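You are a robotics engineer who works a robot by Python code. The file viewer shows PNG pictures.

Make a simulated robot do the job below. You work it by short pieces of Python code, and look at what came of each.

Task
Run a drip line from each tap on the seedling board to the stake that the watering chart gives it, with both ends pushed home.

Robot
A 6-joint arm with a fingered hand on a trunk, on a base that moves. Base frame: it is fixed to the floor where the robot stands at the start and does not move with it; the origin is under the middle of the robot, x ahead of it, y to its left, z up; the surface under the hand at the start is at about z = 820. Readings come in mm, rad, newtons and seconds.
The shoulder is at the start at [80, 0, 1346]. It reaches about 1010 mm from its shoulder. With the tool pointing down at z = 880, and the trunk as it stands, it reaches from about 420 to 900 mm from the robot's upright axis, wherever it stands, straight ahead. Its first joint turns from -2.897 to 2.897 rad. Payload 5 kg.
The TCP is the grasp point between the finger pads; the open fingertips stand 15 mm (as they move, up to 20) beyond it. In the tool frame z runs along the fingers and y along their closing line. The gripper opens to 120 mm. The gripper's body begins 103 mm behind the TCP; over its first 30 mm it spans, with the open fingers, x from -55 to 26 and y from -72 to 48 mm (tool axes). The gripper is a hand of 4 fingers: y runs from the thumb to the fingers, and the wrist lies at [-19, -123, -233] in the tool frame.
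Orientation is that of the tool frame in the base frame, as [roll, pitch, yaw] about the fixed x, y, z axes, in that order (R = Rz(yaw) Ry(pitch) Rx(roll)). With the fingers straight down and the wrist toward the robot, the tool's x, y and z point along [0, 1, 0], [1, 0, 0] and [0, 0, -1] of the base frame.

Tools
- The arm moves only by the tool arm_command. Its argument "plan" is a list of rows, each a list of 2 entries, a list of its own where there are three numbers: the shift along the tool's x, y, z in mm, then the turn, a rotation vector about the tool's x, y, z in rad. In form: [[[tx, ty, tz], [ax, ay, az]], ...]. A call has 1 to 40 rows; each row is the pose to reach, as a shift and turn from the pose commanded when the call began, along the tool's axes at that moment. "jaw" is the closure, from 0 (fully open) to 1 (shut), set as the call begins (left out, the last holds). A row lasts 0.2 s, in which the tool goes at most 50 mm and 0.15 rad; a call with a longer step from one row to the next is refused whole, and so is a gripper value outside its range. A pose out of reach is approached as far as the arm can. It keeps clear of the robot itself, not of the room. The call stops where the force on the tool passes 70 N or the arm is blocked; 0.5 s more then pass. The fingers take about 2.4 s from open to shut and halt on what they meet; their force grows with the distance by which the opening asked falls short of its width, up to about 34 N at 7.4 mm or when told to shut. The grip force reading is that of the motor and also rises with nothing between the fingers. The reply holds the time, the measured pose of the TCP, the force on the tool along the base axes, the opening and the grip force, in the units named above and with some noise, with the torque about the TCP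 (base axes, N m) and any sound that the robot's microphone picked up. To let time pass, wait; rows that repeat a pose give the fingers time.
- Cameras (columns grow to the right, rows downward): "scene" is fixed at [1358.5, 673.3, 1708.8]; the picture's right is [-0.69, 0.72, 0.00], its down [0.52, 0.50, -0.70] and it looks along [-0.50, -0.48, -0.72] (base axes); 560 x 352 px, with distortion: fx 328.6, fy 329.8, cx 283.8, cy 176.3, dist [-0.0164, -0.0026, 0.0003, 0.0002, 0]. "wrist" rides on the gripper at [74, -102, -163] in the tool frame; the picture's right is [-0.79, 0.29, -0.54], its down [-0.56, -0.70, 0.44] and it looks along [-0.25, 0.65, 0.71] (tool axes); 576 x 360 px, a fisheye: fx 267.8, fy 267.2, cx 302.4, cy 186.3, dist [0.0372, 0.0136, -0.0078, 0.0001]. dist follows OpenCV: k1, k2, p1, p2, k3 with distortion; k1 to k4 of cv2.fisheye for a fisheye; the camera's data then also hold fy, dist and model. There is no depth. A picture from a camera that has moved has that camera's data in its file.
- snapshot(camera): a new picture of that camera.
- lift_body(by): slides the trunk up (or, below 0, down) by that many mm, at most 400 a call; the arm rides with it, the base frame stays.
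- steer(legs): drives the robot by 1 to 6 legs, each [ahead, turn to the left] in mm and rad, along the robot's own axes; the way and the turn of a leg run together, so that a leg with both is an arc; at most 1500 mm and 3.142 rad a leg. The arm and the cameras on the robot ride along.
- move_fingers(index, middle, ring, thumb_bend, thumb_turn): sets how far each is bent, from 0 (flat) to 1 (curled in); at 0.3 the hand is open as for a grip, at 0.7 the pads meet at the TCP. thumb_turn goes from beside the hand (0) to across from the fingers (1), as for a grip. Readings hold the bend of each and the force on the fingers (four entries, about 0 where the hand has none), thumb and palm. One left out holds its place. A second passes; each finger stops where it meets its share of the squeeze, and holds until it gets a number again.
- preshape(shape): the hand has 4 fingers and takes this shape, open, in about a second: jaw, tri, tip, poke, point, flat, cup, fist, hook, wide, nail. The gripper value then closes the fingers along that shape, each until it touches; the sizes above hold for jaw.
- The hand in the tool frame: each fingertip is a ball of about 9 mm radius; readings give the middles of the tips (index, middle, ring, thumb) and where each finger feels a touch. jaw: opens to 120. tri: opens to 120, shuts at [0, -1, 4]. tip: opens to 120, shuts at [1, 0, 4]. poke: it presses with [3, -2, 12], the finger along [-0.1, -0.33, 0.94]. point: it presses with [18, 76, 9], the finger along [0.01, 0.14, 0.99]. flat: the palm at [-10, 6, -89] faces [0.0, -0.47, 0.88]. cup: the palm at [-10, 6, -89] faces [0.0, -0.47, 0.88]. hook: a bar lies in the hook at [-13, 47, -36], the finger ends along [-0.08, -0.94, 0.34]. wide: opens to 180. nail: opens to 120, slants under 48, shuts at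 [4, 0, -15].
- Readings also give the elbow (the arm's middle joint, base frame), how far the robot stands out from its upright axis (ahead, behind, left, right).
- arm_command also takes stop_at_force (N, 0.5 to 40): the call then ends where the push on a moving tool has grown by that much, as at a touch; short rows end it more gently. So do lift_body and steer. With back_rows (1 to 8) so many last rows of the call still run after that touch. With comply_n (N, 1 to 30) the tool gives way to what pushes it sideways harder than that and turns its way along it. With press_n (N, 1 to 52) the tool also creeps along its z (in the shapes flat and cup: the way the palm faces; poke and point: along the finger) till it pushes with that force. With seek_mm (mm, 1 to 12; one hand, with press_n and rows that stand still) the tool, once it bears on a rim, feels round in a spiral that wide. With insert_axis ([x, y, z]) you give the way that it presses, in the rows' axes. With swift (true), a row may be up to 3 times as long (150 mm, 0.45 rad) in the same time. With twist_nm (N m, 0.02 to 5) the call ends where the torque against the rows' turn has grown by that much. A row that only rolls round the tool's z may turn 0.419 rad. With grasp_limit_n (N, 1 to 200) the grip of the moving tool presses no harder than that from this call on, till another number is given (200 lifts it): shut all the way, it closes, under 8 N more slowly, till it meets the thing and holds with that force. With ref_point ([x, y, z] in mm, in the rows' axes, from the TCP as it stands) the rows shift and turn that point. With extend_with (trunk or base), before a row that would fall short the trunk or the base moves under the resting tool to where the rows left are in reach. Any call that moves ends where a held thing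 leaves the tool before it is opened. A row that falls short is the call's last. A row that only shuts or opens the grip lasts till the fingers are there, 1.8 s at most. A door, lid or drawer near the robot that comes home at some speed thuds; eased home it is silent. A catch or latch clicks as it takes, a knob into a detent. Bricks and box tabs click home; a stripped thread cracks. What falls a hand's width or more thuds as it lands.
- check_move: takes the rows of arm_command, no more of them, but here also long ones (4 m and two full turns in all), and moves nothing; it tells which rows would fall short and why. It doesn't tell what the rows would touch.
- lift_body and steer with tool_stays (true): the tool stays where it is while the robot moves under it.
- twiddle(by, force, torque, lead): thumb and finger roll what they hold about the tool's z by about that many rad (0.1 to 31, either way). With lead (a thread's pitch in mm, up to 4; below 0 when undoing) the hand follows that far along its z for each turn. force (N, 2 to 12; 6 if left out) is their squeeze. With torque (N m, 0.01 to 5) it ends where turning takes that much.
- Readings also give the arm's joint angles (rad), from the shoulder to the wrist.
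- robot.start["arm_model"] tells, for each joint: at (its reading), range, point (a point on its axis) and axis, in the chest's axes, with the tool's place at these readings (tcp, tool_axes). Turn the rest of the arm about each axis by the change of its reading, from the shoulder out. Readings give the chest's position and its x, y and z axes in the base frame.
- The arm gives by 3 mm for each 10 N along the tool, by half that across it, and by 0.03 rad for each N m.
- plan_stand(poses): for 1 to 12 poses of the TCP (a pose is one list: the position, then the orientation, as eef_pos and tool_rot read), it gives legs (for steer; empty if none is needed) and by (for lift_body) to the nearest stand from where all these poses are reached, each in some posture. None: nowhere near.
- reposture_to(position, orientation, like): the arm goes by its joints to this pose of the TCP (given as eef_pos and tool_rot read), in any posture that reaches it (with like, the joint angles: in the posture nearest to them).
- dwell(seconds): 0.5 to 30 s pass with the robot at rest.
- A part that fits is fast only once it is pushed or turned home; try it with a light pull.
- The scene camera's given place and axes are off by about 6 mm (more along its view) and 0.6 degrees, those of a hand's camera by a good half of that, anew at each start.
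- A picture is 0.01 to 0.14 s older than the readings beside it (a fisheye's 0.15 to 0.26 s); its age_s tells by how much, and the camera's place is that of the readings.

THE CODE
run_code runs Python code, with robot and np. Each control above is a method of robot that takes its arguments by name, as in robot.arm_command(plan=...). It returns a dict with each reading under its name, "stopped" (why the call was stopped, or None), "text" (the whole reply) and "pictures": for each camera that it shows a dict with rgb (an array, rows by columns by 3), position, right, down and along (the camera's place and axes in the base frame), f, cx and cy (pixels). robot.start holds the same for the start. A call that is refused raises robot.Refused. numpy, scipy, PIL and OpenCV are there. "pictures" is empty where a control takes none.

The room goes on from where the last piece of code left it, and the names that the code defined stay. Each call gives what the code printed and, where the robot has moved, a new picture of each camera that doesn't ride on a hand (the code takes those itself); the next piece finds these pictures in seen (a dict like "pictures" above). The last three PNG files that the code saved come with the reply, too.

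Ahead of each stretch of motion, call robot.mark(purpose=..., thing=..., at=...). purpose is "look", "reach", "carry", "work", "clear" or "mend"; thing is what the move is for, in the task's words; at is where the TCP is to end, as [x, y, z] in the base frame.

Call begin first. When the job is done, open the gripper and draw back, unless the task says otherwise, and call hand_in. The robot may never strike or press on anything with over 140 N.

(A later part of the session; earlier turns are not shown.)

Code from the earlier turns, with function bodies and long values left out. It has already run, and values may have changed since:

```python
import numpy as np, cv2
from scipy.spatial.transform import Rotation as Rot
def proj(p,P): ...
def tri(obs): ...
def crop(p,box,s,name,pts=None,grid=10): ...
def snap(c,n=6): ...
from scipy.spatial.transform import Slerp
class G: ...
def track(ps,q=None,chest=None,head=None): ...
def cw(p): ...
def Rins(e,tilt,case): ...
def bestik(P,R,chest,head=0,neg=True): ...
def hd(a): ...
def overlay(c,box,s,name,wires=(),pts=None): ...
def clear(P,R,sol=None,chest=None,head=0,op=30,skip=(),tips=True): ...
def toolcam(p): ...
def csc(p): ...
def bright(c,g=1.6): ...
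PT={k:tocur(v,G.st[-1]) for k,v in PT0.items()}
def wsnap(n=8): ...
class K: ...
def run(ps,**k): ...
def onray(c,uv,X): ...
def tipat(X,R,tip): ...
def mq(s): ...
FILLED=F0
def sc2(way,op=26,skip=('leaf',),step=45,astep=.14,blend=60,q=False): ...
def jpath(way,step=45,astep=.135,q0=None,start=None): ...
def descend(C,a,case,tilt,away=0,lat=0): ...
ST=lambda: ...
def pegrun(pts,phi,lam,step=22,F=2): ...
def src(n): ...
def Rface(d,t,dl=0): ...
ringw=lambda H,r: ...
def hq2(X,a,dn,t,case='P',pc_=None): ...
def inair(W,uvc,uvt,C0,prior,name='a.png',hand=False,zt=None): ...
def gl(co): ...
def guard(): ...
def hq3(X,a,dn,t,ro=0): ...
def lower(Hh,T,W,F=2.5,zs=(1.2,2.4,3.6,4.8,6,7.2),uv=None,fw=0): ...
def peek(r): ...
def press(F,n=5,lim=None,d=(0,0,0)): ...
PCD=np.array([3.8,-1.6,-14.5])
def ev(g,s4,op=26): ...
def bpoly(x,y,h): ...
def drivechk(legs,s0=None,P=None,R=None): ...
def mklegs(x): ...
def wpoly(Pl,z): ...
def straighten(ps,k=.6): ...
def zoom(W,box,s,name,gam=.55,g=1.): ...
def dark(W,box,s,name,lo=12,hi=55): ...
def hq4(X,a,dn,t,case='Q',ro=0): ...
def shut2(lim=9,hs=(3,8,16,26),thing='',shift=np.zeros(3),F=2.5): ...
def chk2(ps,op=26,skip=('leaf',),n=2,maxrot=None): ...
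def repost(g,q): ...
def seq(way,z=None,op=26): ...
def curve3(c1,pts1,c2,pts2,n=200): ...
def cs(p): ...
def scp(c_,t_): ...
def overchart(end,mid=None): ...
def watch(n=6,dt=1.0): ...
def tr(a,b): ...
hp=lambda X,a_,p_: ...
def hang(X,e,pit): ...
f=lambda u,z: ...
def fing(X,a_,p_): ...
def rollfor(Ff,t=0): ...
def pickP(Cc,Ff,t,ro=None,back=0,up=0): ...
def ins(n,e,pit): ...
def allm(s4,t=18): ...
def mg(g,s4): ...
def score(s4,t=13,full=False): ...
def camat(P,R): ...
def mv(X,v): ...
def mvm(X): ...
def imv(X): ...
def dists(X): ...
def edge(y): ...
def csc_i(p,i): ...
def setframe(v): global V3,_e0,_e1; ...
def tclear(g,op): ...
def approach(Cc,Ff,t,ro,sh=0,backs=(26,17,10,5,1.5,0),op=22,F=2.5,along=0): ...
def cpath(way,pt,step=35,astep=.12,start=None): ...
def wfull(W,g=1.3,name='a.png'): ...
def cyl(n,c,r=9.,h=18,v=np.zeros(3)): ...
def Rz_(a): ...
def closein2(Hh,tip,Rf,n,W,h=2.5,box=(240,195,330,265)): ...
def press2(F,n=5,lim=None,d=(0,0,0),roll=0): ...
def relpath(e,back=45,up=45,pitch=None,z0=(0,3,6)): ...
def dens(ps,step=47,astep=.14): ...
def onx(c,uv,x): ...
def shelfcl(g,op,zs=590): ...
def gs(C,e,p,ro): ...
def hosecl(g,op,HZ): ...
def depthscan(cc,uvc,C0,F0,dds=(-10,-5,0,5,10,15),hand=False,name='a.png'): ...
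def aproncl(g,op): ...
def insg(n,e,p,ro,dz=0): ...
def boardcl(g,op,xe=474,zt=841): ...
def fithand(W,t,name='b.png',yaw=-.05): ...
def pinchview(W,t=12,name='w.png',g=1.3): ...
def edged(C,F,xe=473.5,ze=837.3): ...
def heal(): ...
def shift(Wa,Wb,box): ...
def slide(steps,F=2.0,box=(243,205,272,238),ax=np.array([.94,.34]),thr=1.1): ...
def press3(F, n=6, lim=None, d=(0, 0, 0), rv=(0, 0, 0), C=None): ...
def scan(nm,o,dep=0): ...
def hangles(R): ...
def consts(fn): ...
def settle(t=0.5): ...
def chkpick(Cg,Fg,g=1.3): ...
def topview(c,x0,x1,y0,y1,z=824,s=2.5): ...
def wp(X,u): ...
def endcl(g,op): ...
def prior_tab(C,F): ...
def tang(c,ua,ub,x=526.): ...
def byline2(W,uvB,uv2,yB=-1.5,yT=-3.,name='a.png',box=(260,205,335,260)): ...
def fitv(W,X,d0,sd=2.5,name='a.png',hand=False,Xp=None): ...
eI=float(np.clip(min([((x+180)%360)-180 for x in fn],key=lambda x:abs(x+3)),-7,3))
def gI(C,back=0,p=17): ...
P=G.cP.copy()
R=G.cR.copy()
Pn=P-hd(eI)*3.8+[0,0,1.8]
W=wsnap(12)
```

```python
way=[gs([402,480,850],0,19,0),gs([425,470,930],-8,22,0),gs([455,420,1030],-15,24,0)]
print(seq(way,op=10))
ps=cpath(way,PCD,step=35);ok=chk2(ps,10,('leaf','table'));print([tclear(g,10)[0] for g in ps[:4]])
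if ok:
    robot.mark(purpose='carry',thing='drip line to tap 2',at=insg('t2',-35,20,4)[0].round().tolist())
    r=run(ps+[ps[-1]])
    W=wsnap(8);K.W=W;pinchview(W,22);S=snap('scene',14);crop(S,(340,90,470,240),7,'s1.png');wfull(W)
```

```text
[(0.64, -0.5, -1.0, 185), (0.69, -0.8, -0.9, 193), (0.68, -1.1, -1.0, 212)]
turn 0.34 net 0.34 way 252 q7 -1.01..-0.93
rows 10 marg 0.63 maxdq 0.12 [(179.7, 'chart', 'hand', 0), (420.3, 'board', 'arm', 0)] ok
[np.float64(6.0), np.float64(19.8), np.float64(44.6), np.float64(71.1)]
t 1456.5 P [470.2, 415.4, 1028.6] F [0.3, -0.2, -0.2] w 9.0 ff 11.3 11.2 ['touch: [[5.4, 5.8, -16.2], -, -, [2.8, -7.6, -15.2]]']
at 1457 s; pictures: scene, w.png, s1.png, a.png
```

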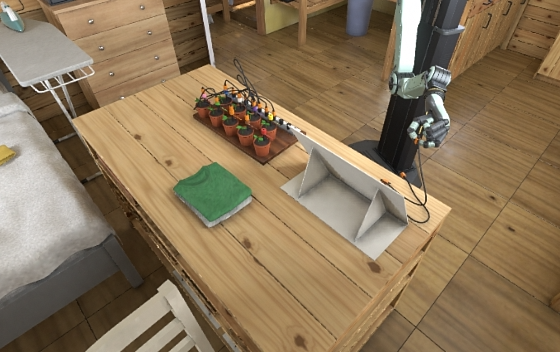

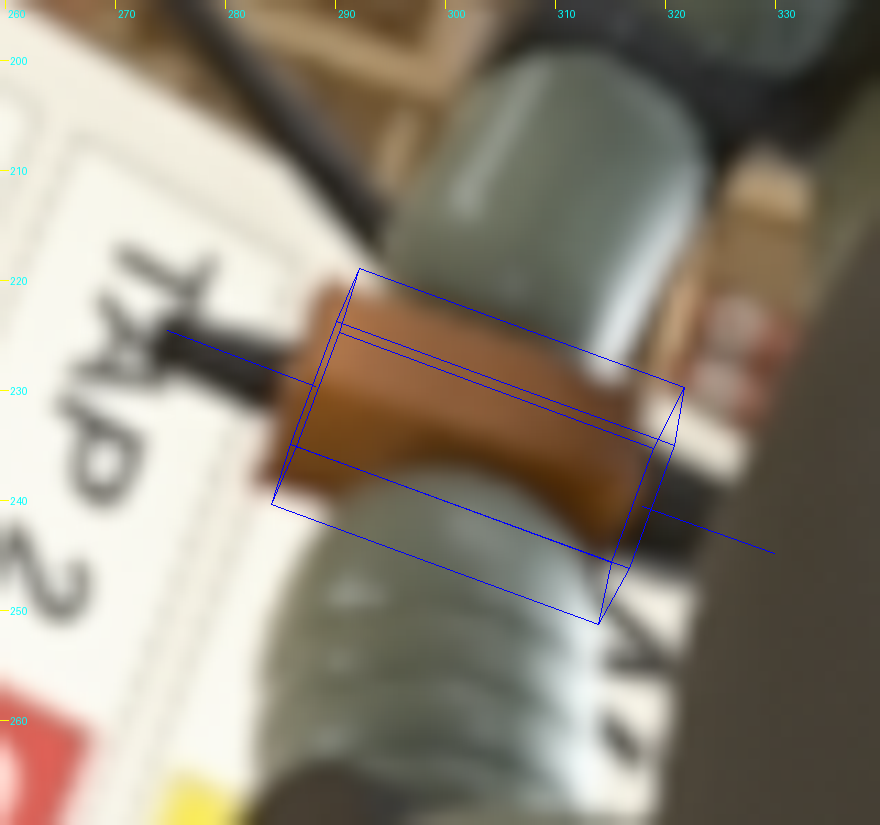

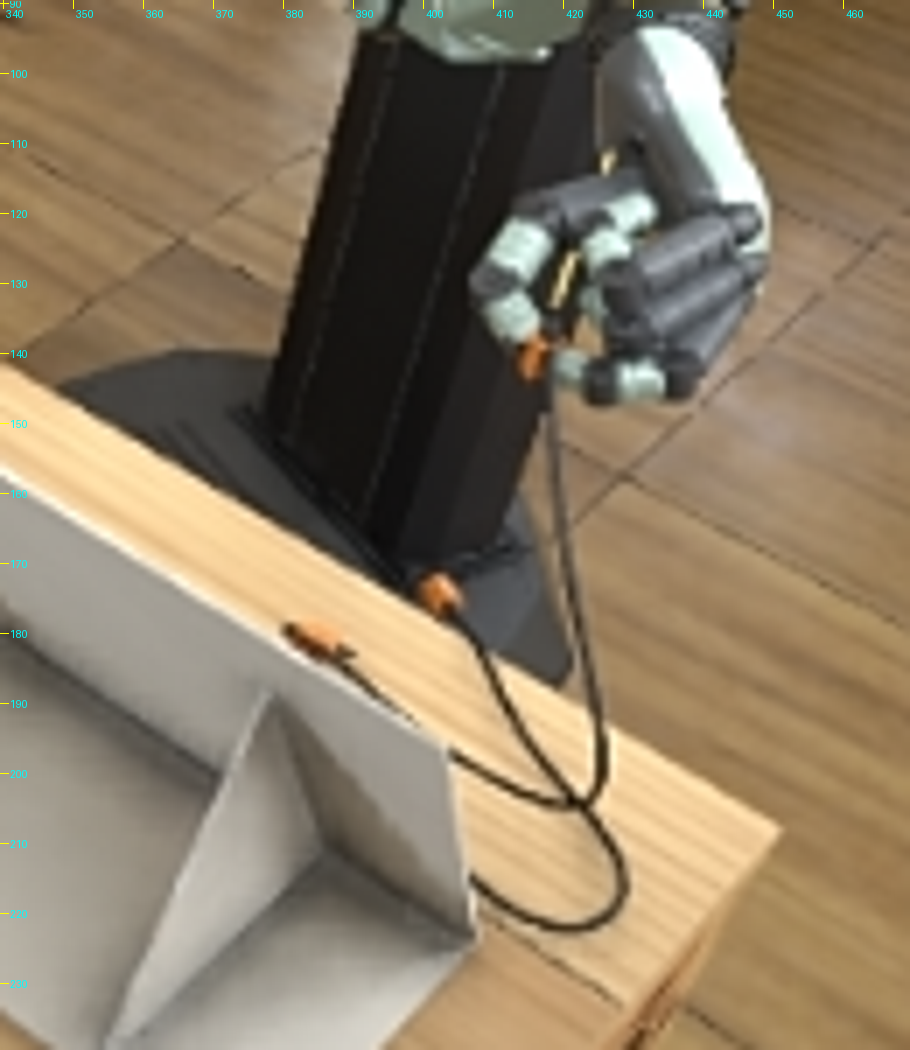

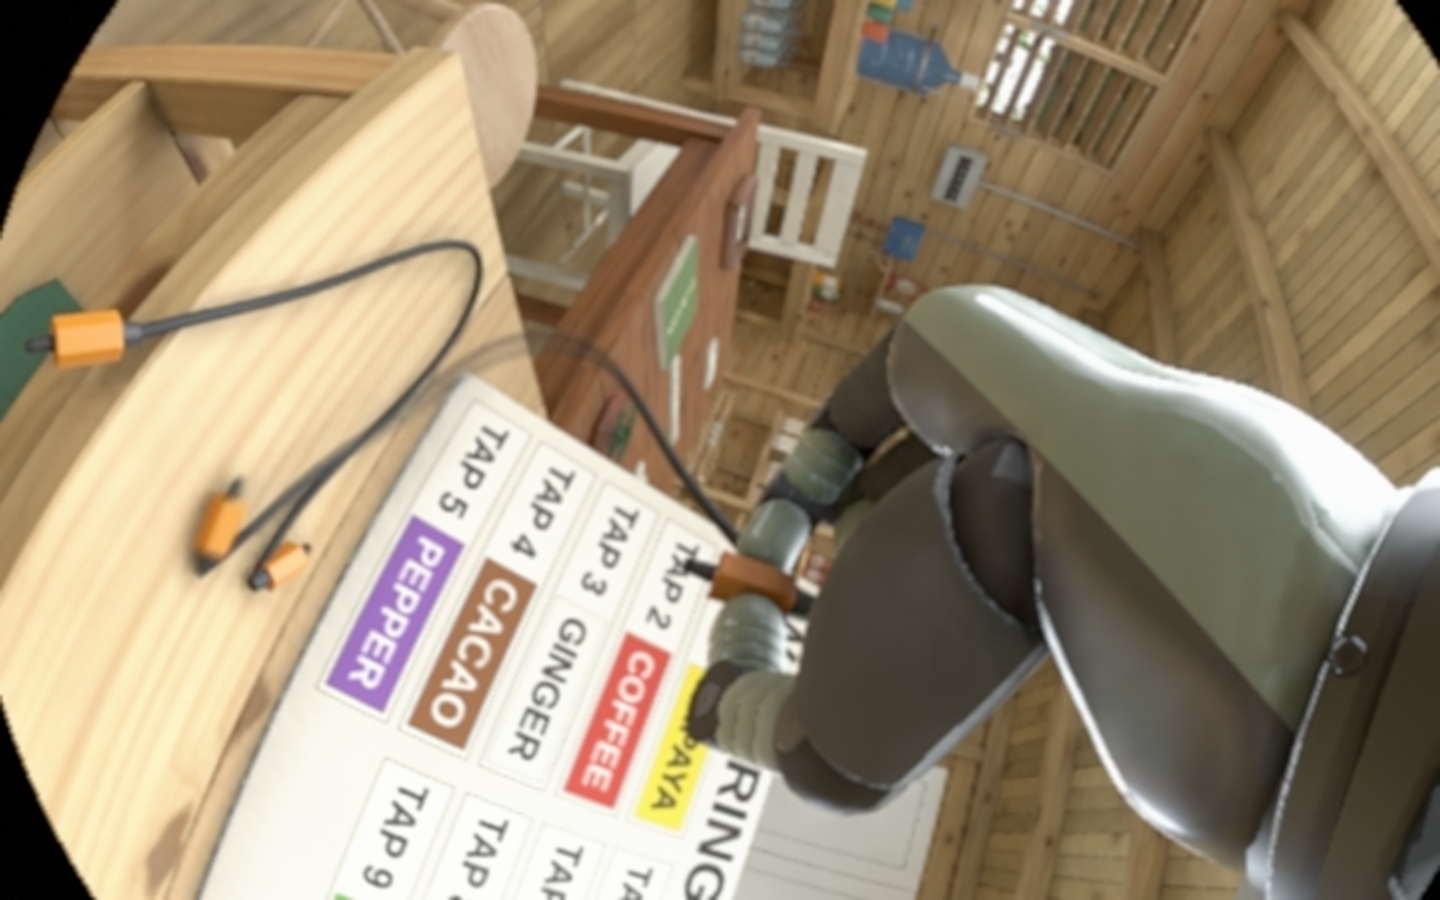

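```python
byline2(W,(316.5,239.3),(273,225.5),-0.8,-2.0,None)
Rt=Rins(-33,22,'P')@Rz_(4);print((Rt@K.d).round(2))
g=insg('t2',-33,22,4);s=bestik(*g,G.chest,G.head);print(round(float(mq(s)),2),clear(*g,s,G.chest,G.head,10,('t2','leaf'))[:4])
gpre=tipat(PT['t2']+[-4,2,20],Rt,K.tip)
way=[gs([452,220,1040],-25,26,0),gs([455,20,1010],-32,28,2),gs([503,-105,945],-33,23,4),gpre]
print(seq(way,op=10))
ps=jpath(way,step=36);ok=chk2(ps,10)
if ok:
    r=run(ps+[ps[-1]]*2)
    W=wsnap(12);K.W=W;S=snap('scene',14);cS=csc(S);crop(S,(230,70,400,200),7,'s1.png');wfull(W)
    c=cw(W);v=np.array([.5,-.4,-.4])
    overlay(cw(bright(W,1.7)),(205,120,335,340),6,'w.png',[cyl(n,c,9,20,v) for n in('t1','t2','t3','t4')]+[np.array([[PT[n]+v,PT[n]+v+[0,0,22]] for n in('t3','t4')])])
```

```text
C [  4.4  -1.2 -14.6] tilt 23.7 yaw -2.1 tip [23.2 -2.  -6.4] len 32.0
[ 0.04  0.01 -1.  ]
0.39 [(9.2, 't1', 'hand'), (12.7, 't3', 'hand'), (15.3, 'labels', 'hand'), (17.9, 'board', 'hand')]
[(0.34, -1.2, -1.1, 209), (0.28, -1.2, -1.4, 154), (0.36, -0.9, -1.8, 56), (0.39, -0.8, -1.9, 22)]
turn 0.47 net 0.35 way 600 q7 -1.88..-1.02
rows 19 marg 0.28 maxdq 0.10 [(22.6, 't3', 'hand', 18), (32.0, 't2', 'hand', 18)] ok
t 1461.3 P [532.0, -139.0, 920.4] F [0.1, -0.1, 0.9] w 8.9 ff 10.6 11.2 ['mean force: [-0.02, 0.16, -0.04]', 'touch: [[4.6, 6.5, -15.9], -, -, [2.1, -8.0, -15.7]]']
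at 1461 s; pictures: scene, s1.png, a.png, w.png
```

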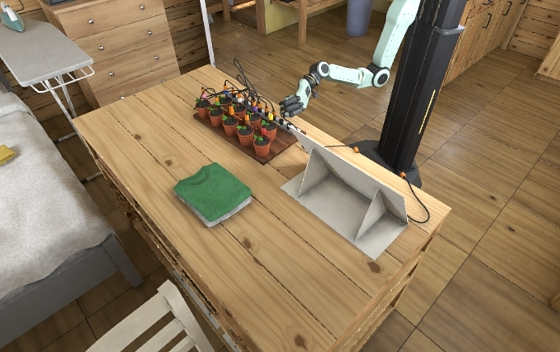

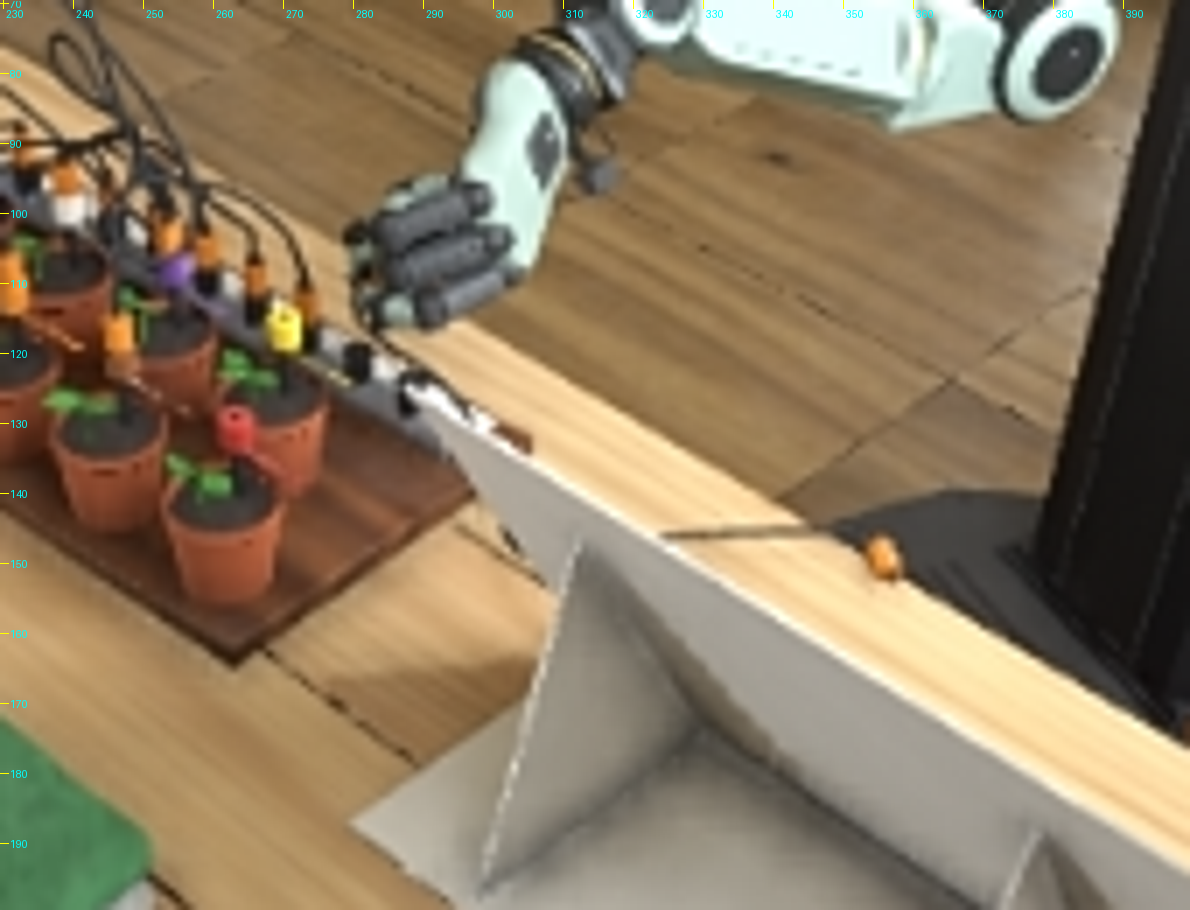

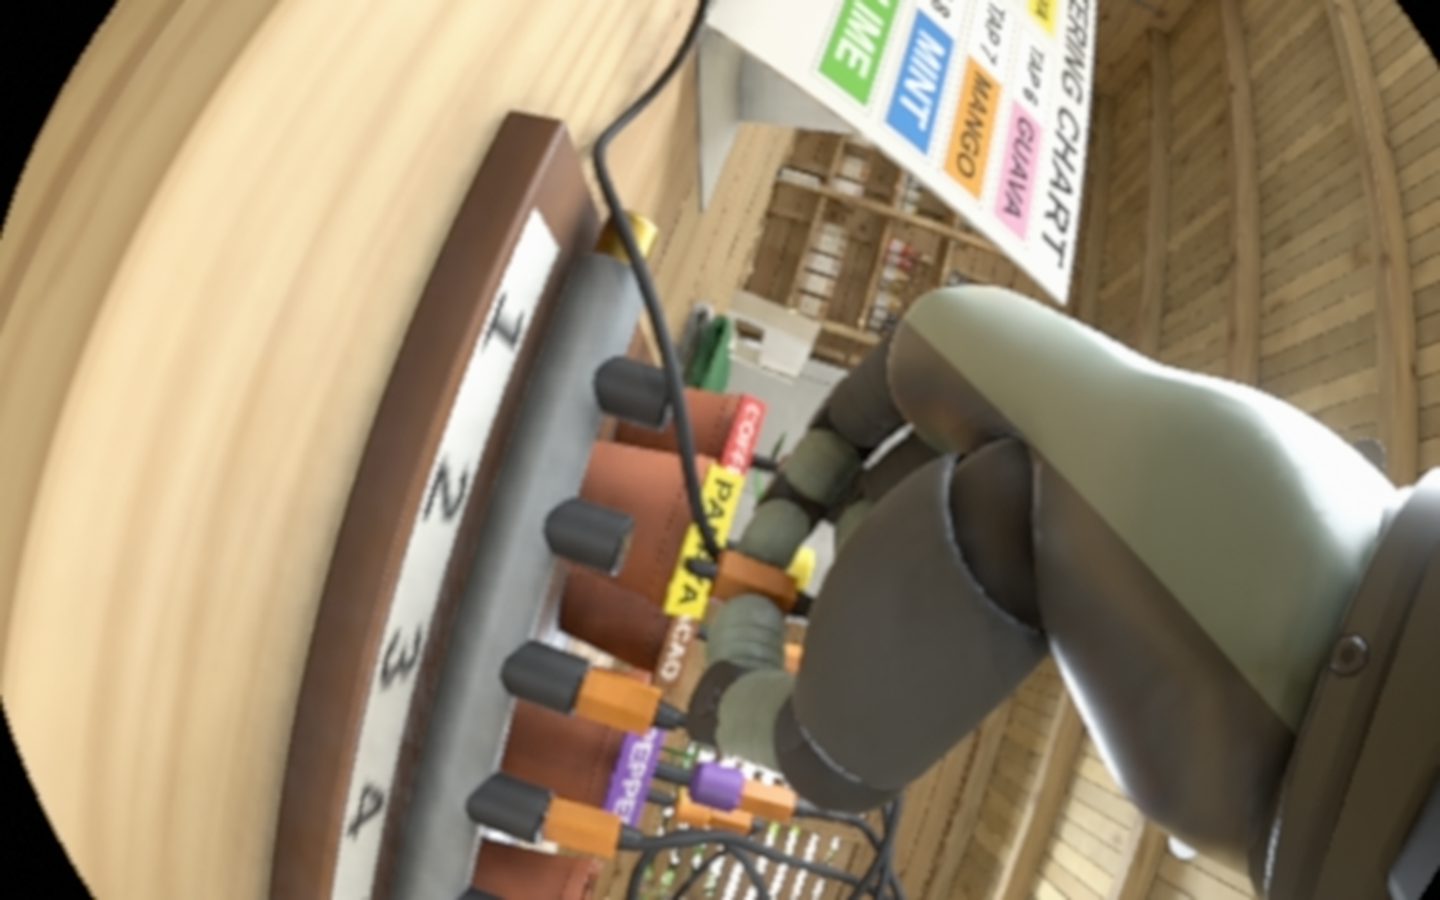

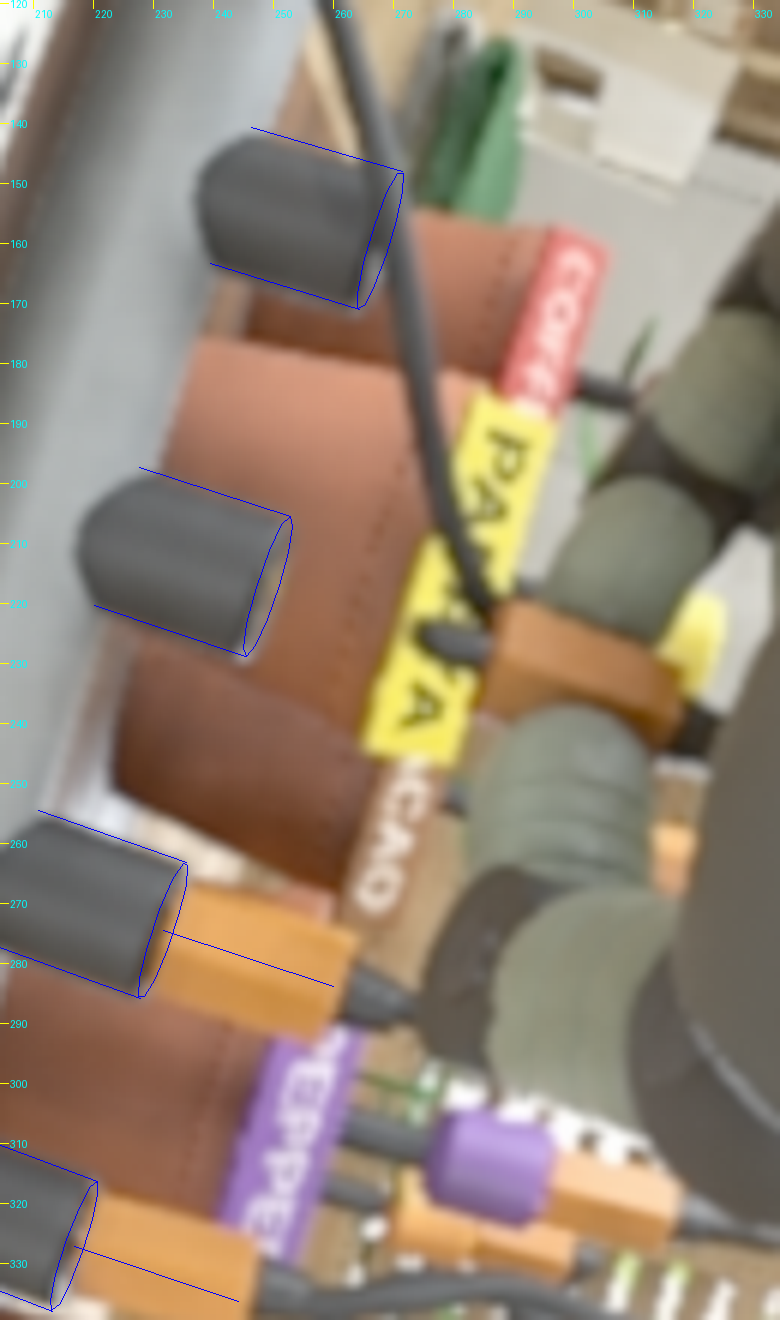

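```python
byline2(W,(316.5,239.3),(273.6,224.8),-0.8,-2.2,None)
Hh=PT['t2']+[0.5,-0.9,-0.3];Rf=Rins(-33,21,'P')@Rz_(4);print((Rf@K.d).round(2))
off=G.cP-W['P'];X0=G.cP+G.cR@K.tip;X1=Hh+[0,0,2.5]+off*.6;sl=Slerp([0,1],Rot.from_matrix([G.cR,Rf]))
ps=[tipat(X0+(X1-X0)*[min(1,1.5*u),min(1,1.5*u),u],sl(u).as_matrix(),K.tip) for u in (.4,.8,1,1,1)]
robot.mark(purpose='work',thing='plug into tap 2',at=(ps[-1][0]-[0,0,12]).round().tolist())
r=run(ps);W=wsnap(12);K.W=W;crop(bright(W,1.8),(240,195,330,265),11,'w.png');print(proj(cw(W),Hh),proj(toolcam(W),K.tip))
```

```text
C [  4.6  -1.3 -15.1] tilt 21.0 yaw -2.5 tip [23.7 -2.2 -7.8] len 31.6
[ 0.01  0.02 -1.  ]
t 1462.4 P [539.0, -141.5, 904.2] F [0.0, 0.7, 0.6] w 8.9 ff 10.8 11.3 ['mean force: [-0.24, -0.42, 0.37]', 'touch: [[4.9, 5.3, -16.0], -, -, [2.8, -7.9, -15.8]]'] 
[270.24 221.41] [273.8  224.87]
at 1462 s; pictures: scene, w.png
```

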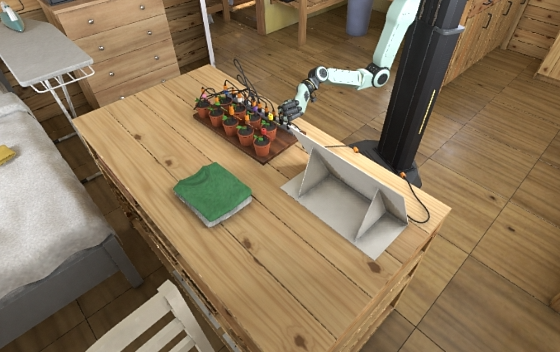

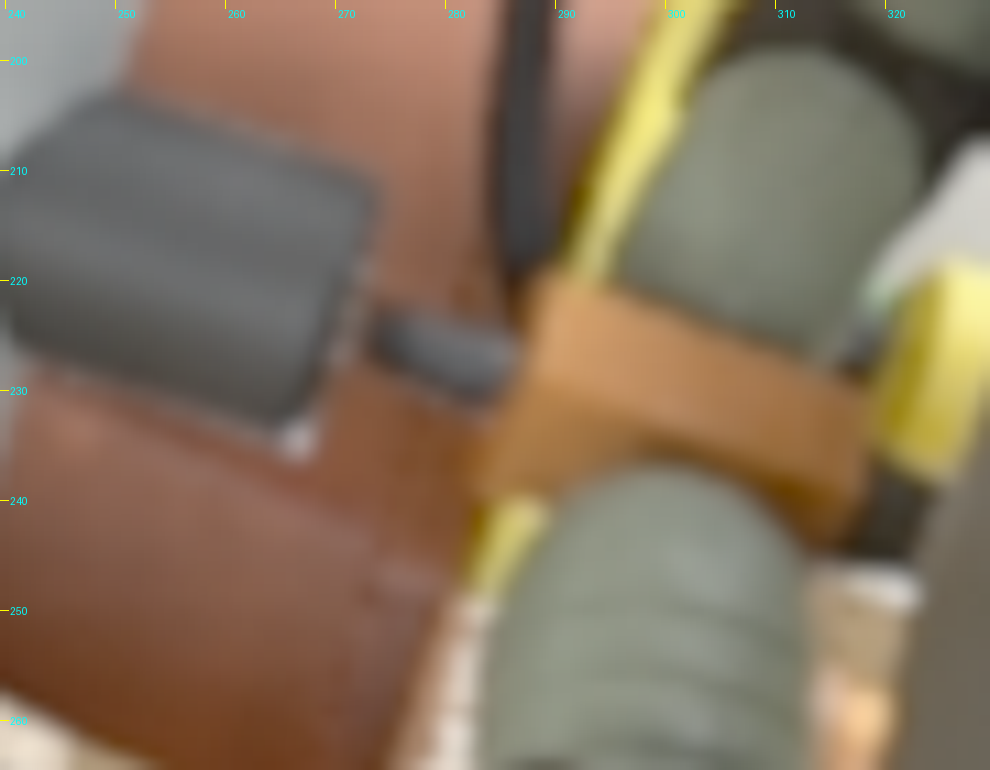

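```python
c=cw(W);H1=onray(c,(270.5,223.2),Hh);T=onray(c,(273.5,224.8),W['P']+W['R']@K.tip);print(H1,T)
vv=H1-np.array(c['position']);vv[2]=0;vv/=np.linalg.norm(vv)
W=lower(H1,T,W,F=2.5,zs=(0,1.0,2.2,3.4,4.6,5.8,7.0,8.2),fw=float((H1-T)@vv)+2.6)
```

```text
[ 526.36 -133.03  881.29] [ 525.78 -133.42  883.65]
lat 0.4 fwd 0.6
t 1464.3 P [542.4, -141.2, 900.2] F [-0.6, 0.2, 0.8] w 8.9 ff 11.0 11.7 ['touch: [[5.7, 6.5, -15.8], -, -, [3.3, -8.5, -16.7]]'] stopped in row 7: the force on the tool changed by as much as was aske
depth 0.5 [[5.7, 6.5, -15.8], None, None, [3.3, -8.5, -16.7]]
at 1464 s; pictures: scene, w.png
```

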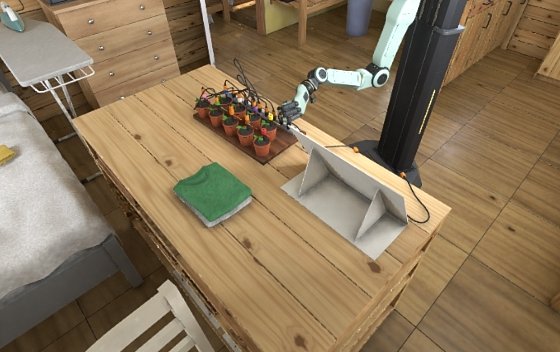

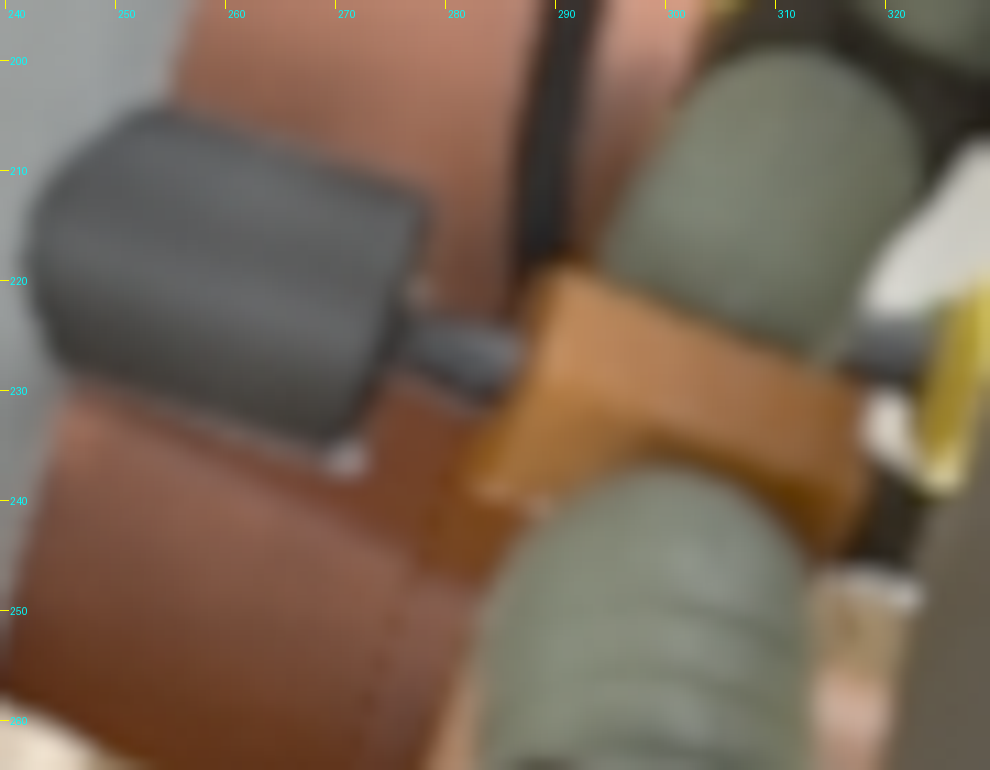

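```python
W=press2(4,7,None)
```

```text
t 1465.8 P [542.3, -141.2, 898.6] F [-0.6, 0.5, 4.3] w 8.9 ff 11.4 11.4 ['mean force: [-0.59, 0.72, 3.08]', 'touch: [[4.7, 5.8, -16.5], -, -, [3.5, -8.2, -16.0]]'] 
depth 1.8 [[4.7, 5.8, -16.5], None, None, [3.5, -8.2, -16.0]]
at 1466 s; pictures: scene, w.png
```

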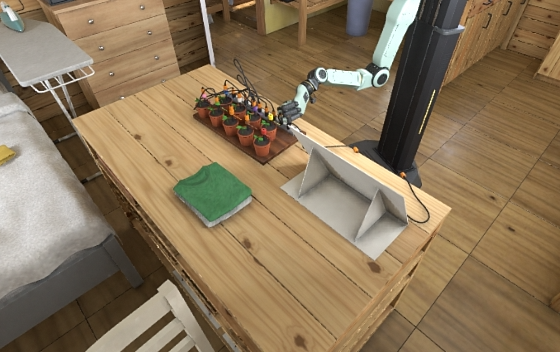

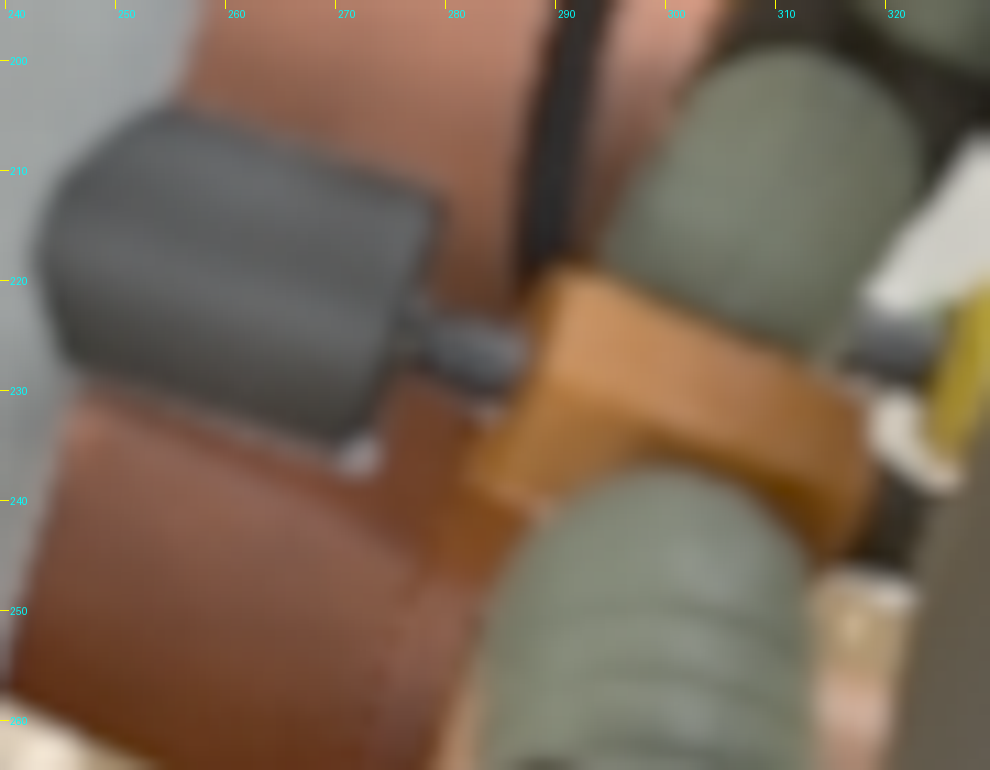

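```python
tz=hd(-33);ty=hd(57);ax=np.cross([0,0,1.],tz)
W=press3(8,8,19,d=(-1.0,0.8,0),rv=tz*2)
```

```text
t 1467.9 P [542.5, -138.8, 896.9] F [0.7, 0.5, 6.9] w 8.6 ff 16.2 16.1 ['mean force: [0.39, 0.73, 7.75]', 'touch: [[4.2, 6.7, -16.2], -, -, [1.8, -6.8, -17.7]]'] 
depth 3.4 [[4.2, 6.7, -16.2], None, None, [1.8, -6.8, -17.7]]
at 1468 s; pictures: scene, w.png
```

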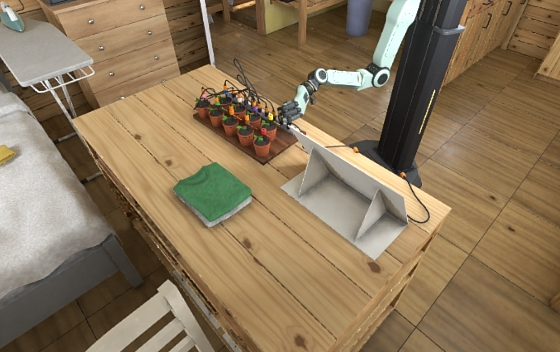

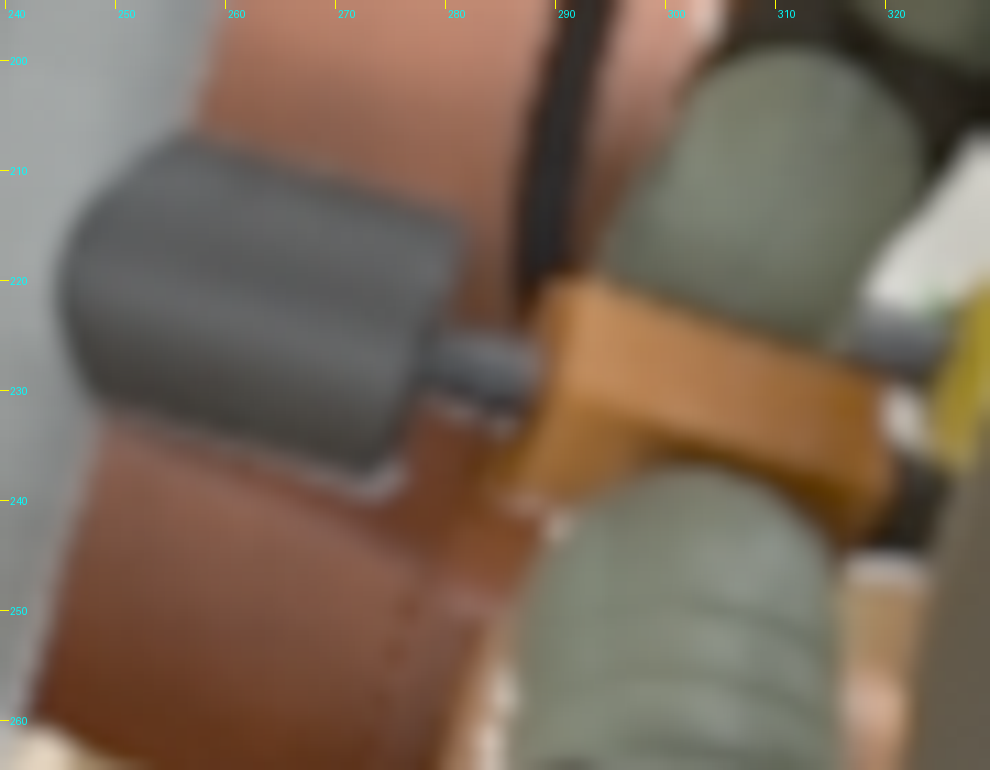

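```python
W=press3(17,9,None,d=(0.2,0,0),rv=tz*2.5)
```

```text
t 1469.8 P [542.1, -139.8, 893.9] F [0.5, -0.2, 16.7] w 8.6 ff 16.8 16.6 ['mean force: [0.82, 0.27, 16.38]', 'touch: [[4.1, 7.0, -16.0], -, -, [0.3, -7.1, -17.1]]'] 
depth 7.1 [[4.1, 7.0, -16.0], None, None, [0.3, -7.1, -17.1]]
at 1470 s; pictures: scene, w.png
```

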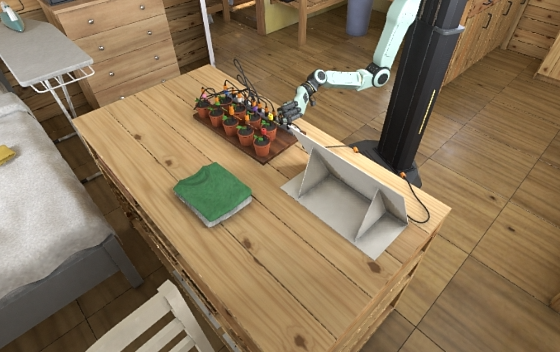

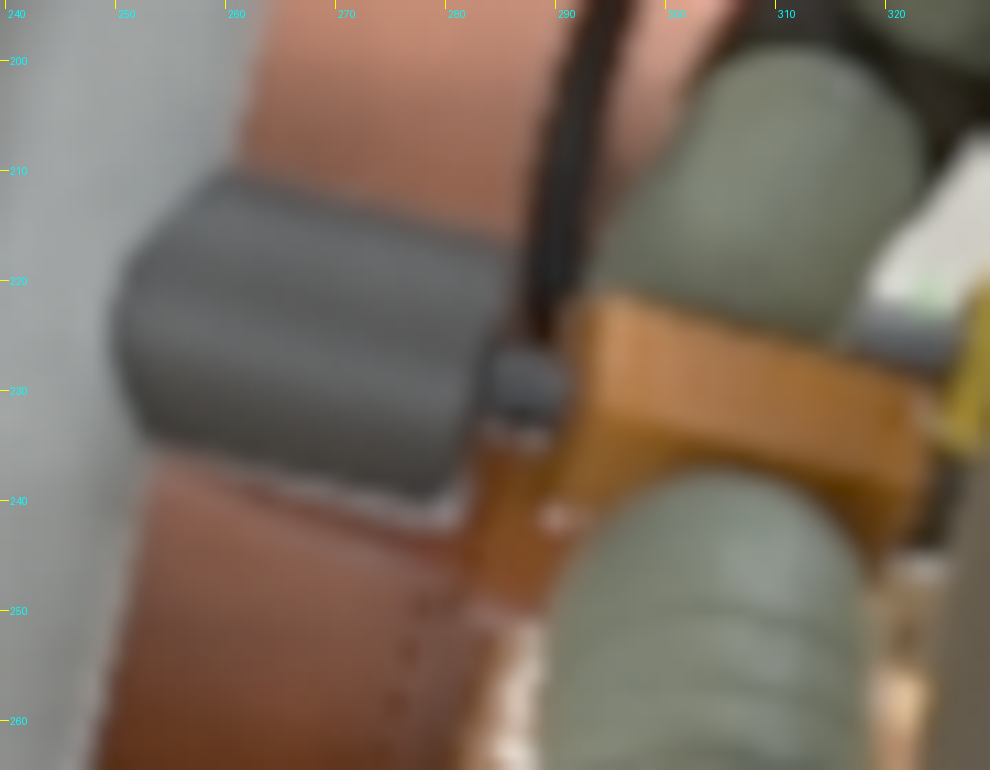

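```python
W=press3(17,7,None,d=-K.v*1.3,rv=-np.cross([0,0,1.],K.v)*4)
```

```text
t 1471.4 P [541.0, -139.7, 890.2] F [-0.7, 1.1, 13.0] w 8.5 ff 17.6 16.3 ['mean force: [-0.52, 1.11, 12.33]', 'touch: [[3.9, 6.7, -16.6], -, -, [-0.8, -7.8, -16.8]]', 'heard: snap'] 
depth 10.6 [[3.9, 6.7, -16.6], None, None, [-0.8, -7.8, -16.8]]
at 1471 s; pictures: scene, w.png
```

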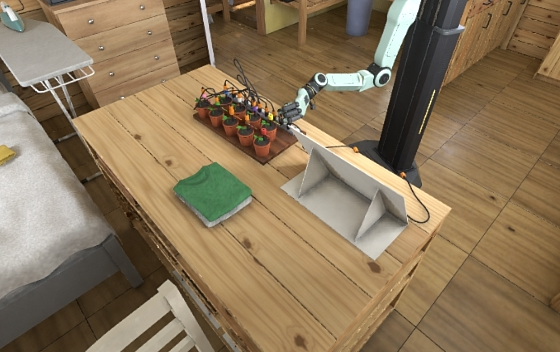

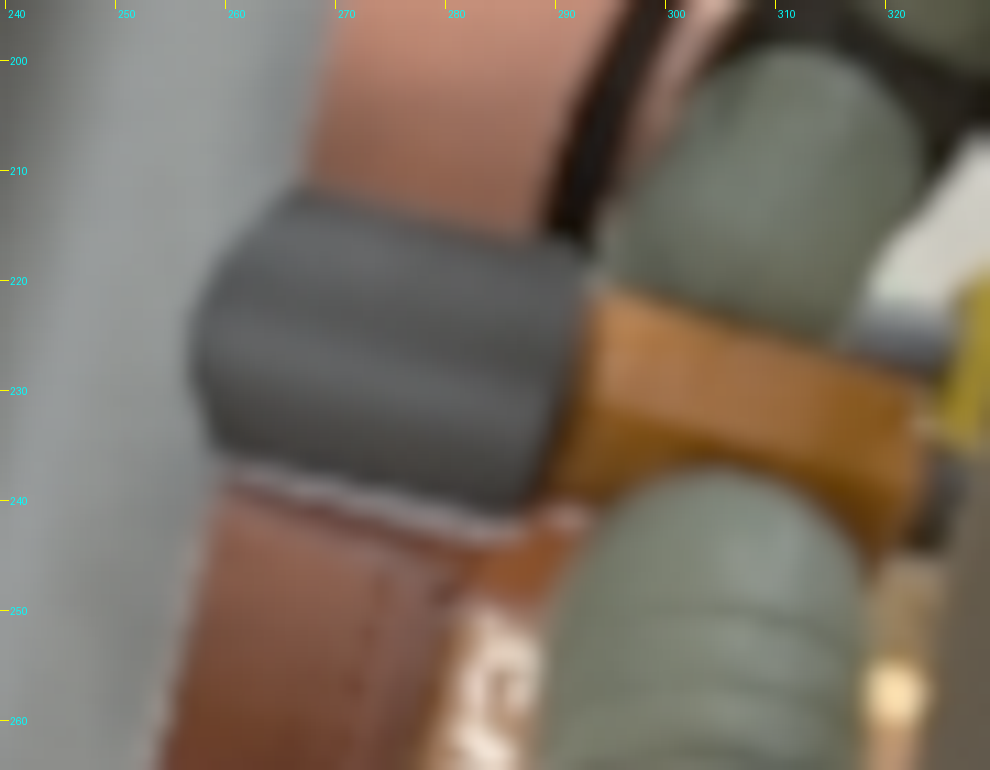

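```python
FILLED.add('t2')
ps0=dens(relpath(-33,back=45,up=55,pitch=26,z0=(3,6,8)))
way=[gs([425,20,935],-22,32,0)]
ps1=jpath(way,start=ps0[-1],q0=track(ps0)[-1][0])
ok=chk2(ps0+ps1,24,('leaf','t2'))
if ok:
    robot.mark(purpose='clear',thing='drip line in tap 2',at=ps0[-1][0].round().tolist())
    r=run(ps0,jaw=1-24/120)
    robot.mark(purpose='reach',thing="tap 2 line's other end",at=ps1[-1][0].round().tolist())
    r=run(ps1+[ps1[-1]]*2)
    Wa=wsnap(12);wfull(Wa);S=snap('scene',20);cS=csc(S);crop(S,(250,90,380,175),9,'s1.png')
```

```text
turn 0.45 net 0.39 way 227 q7 -2.16..-1.66
rows 13 marg 0.23 maxdq 0.18 [(8.4, 't3', 'hand', 0), (12.1, 'labels', 'hand', 0)] ok
t 1473.3 P [504.4, -113.1, 941.5] F [0.3, 0.2, 0.5] w 25.1 ff 0.0 0.0 [] 
t 1475.1 P [437.2, 15.4, 926.9] F [0.1, 0.3, -0.3] w 25.1 ff 0.0 0.0 ['mean force: [-0.3, 0.19, -0.02]']
at 1475 s; pictures: scene, a.png, s1.png
```

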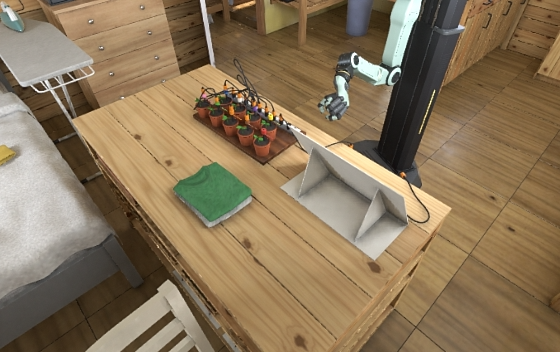

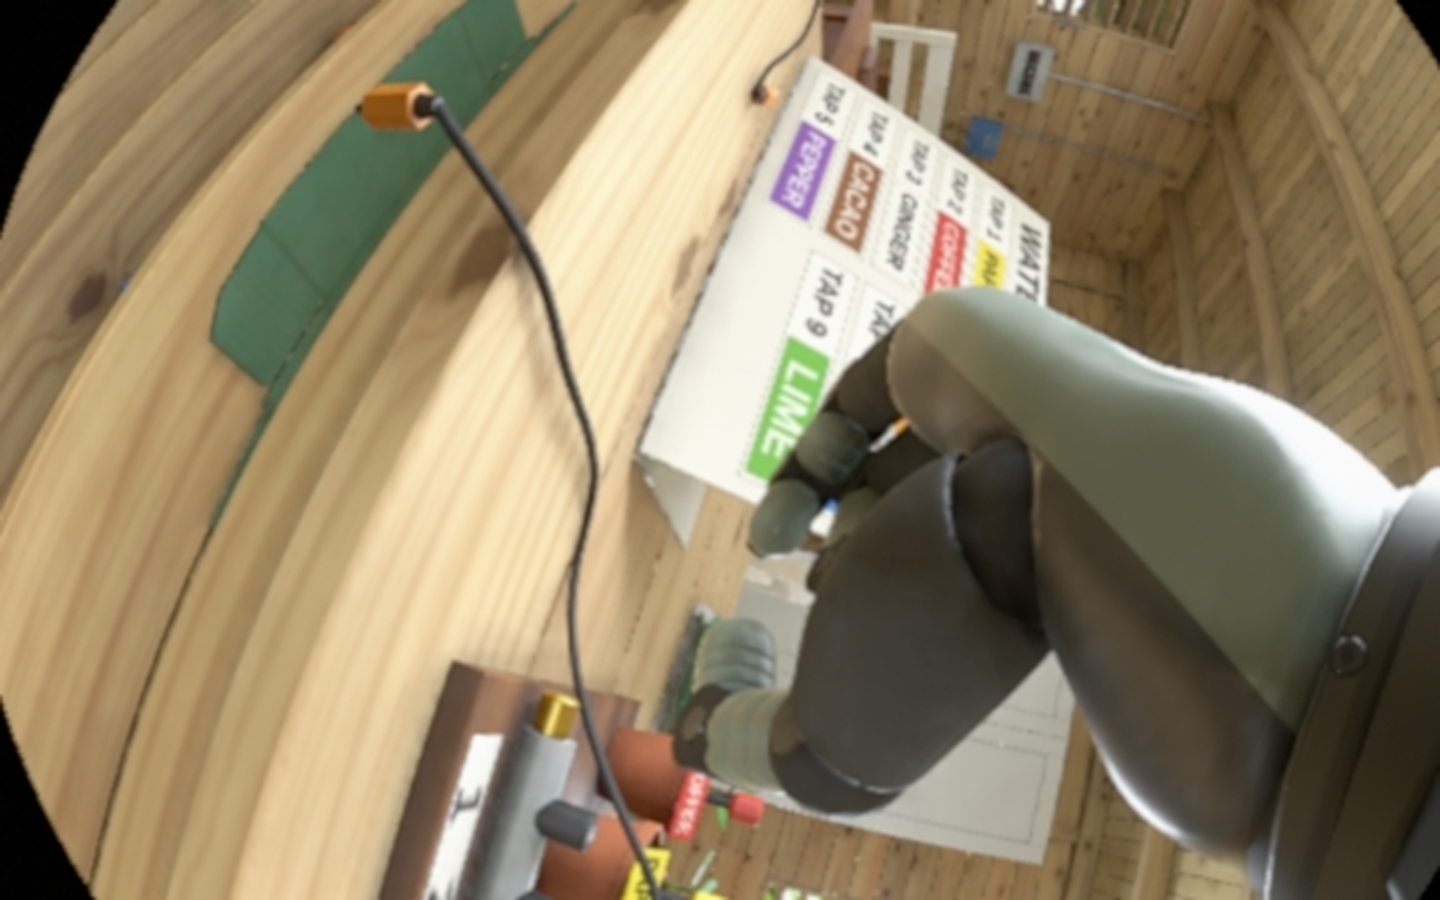

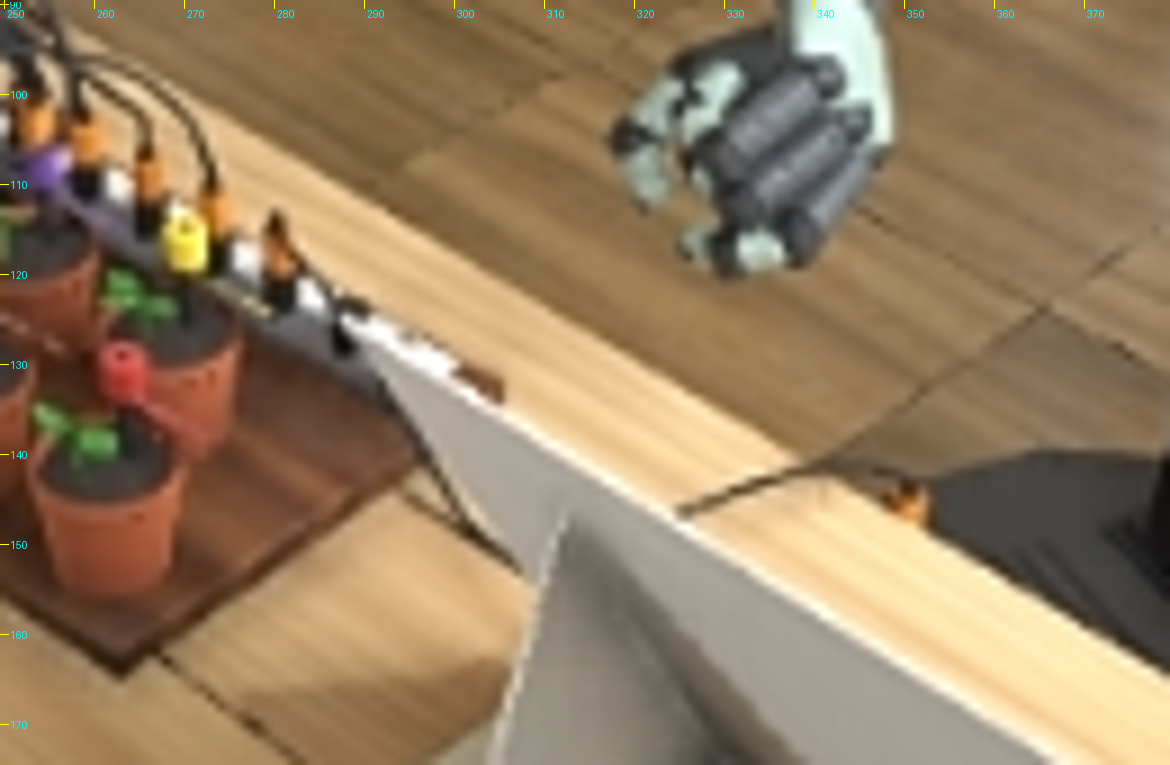

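```python
ca=cw(Wa);o=tri([(cS,np.array([350.5,146.2])),(ca,np.array([158.,42.8]))]);print(o);X=o[0]
C1,F1=fitv(Wa,X,np.array([0,0,-1.]))
fn=[np.degrees(np.arctan2(*(F1@[0,np.cos(a),np.sin(a)])[[1,0]]))-90 for a in np.radians(30+60*np.arange(6))];print(np.round([((x+180)%360)-180 for x in fn]))
for e in (-45,-30,-15,0):
    for p in (12,20):
        g=gs(C1,e,p,0);print(e,p,seq([gs(C1-35*hd(e),e,p,0),g],op=22),tclear(g,22)[0])
```

```text
(array([359.85, 129.77, 776.52]), [array([-0.43,  0.04]), array([ 0.63, -2.07])])
cost 0.078 [361.4 129.2 776.1] d [-0.01 -0.   -1.  ]
[ -47. -107. -167.  133.   73.   13.]
-45 12 [(0.23, -0.9, 0.1, 216), (0.19, -0.8, 0.1, 188)] 11.6
-45 20 [(0.2, -0.9, -0.0, 215), (0.17, -0.7, -0.1, 188)] 11.4
-30 12 [(0.03, -0.4, 0.1, 215), (0.02, -0.3, -0.0, 182)] 20.5
-30 20 [(0.01, -0.4, -0.3, 215), (0.01, -0.4, -0.5, 181)] 20.3
-15 12 [(-0.15, -0.1, -2.9, 202), (-0.07, -0.2, -2.8, 172)] 28.3
-15 20 [(-0.14, -0.3, -2.1, 202), (-0.06, -0.3, -2.2, 171)] 28.2
0 12 [(-0.11, -0.7, -3.0, 187), (-0.02, -0.7, -3.0, 162)] 31.8
0 20 [(-0.09, -0.8, -2.7, 187), (-0.01, -0.8, -2.7, 161)] 31.7
at 1475 s; pictures: a.png
```

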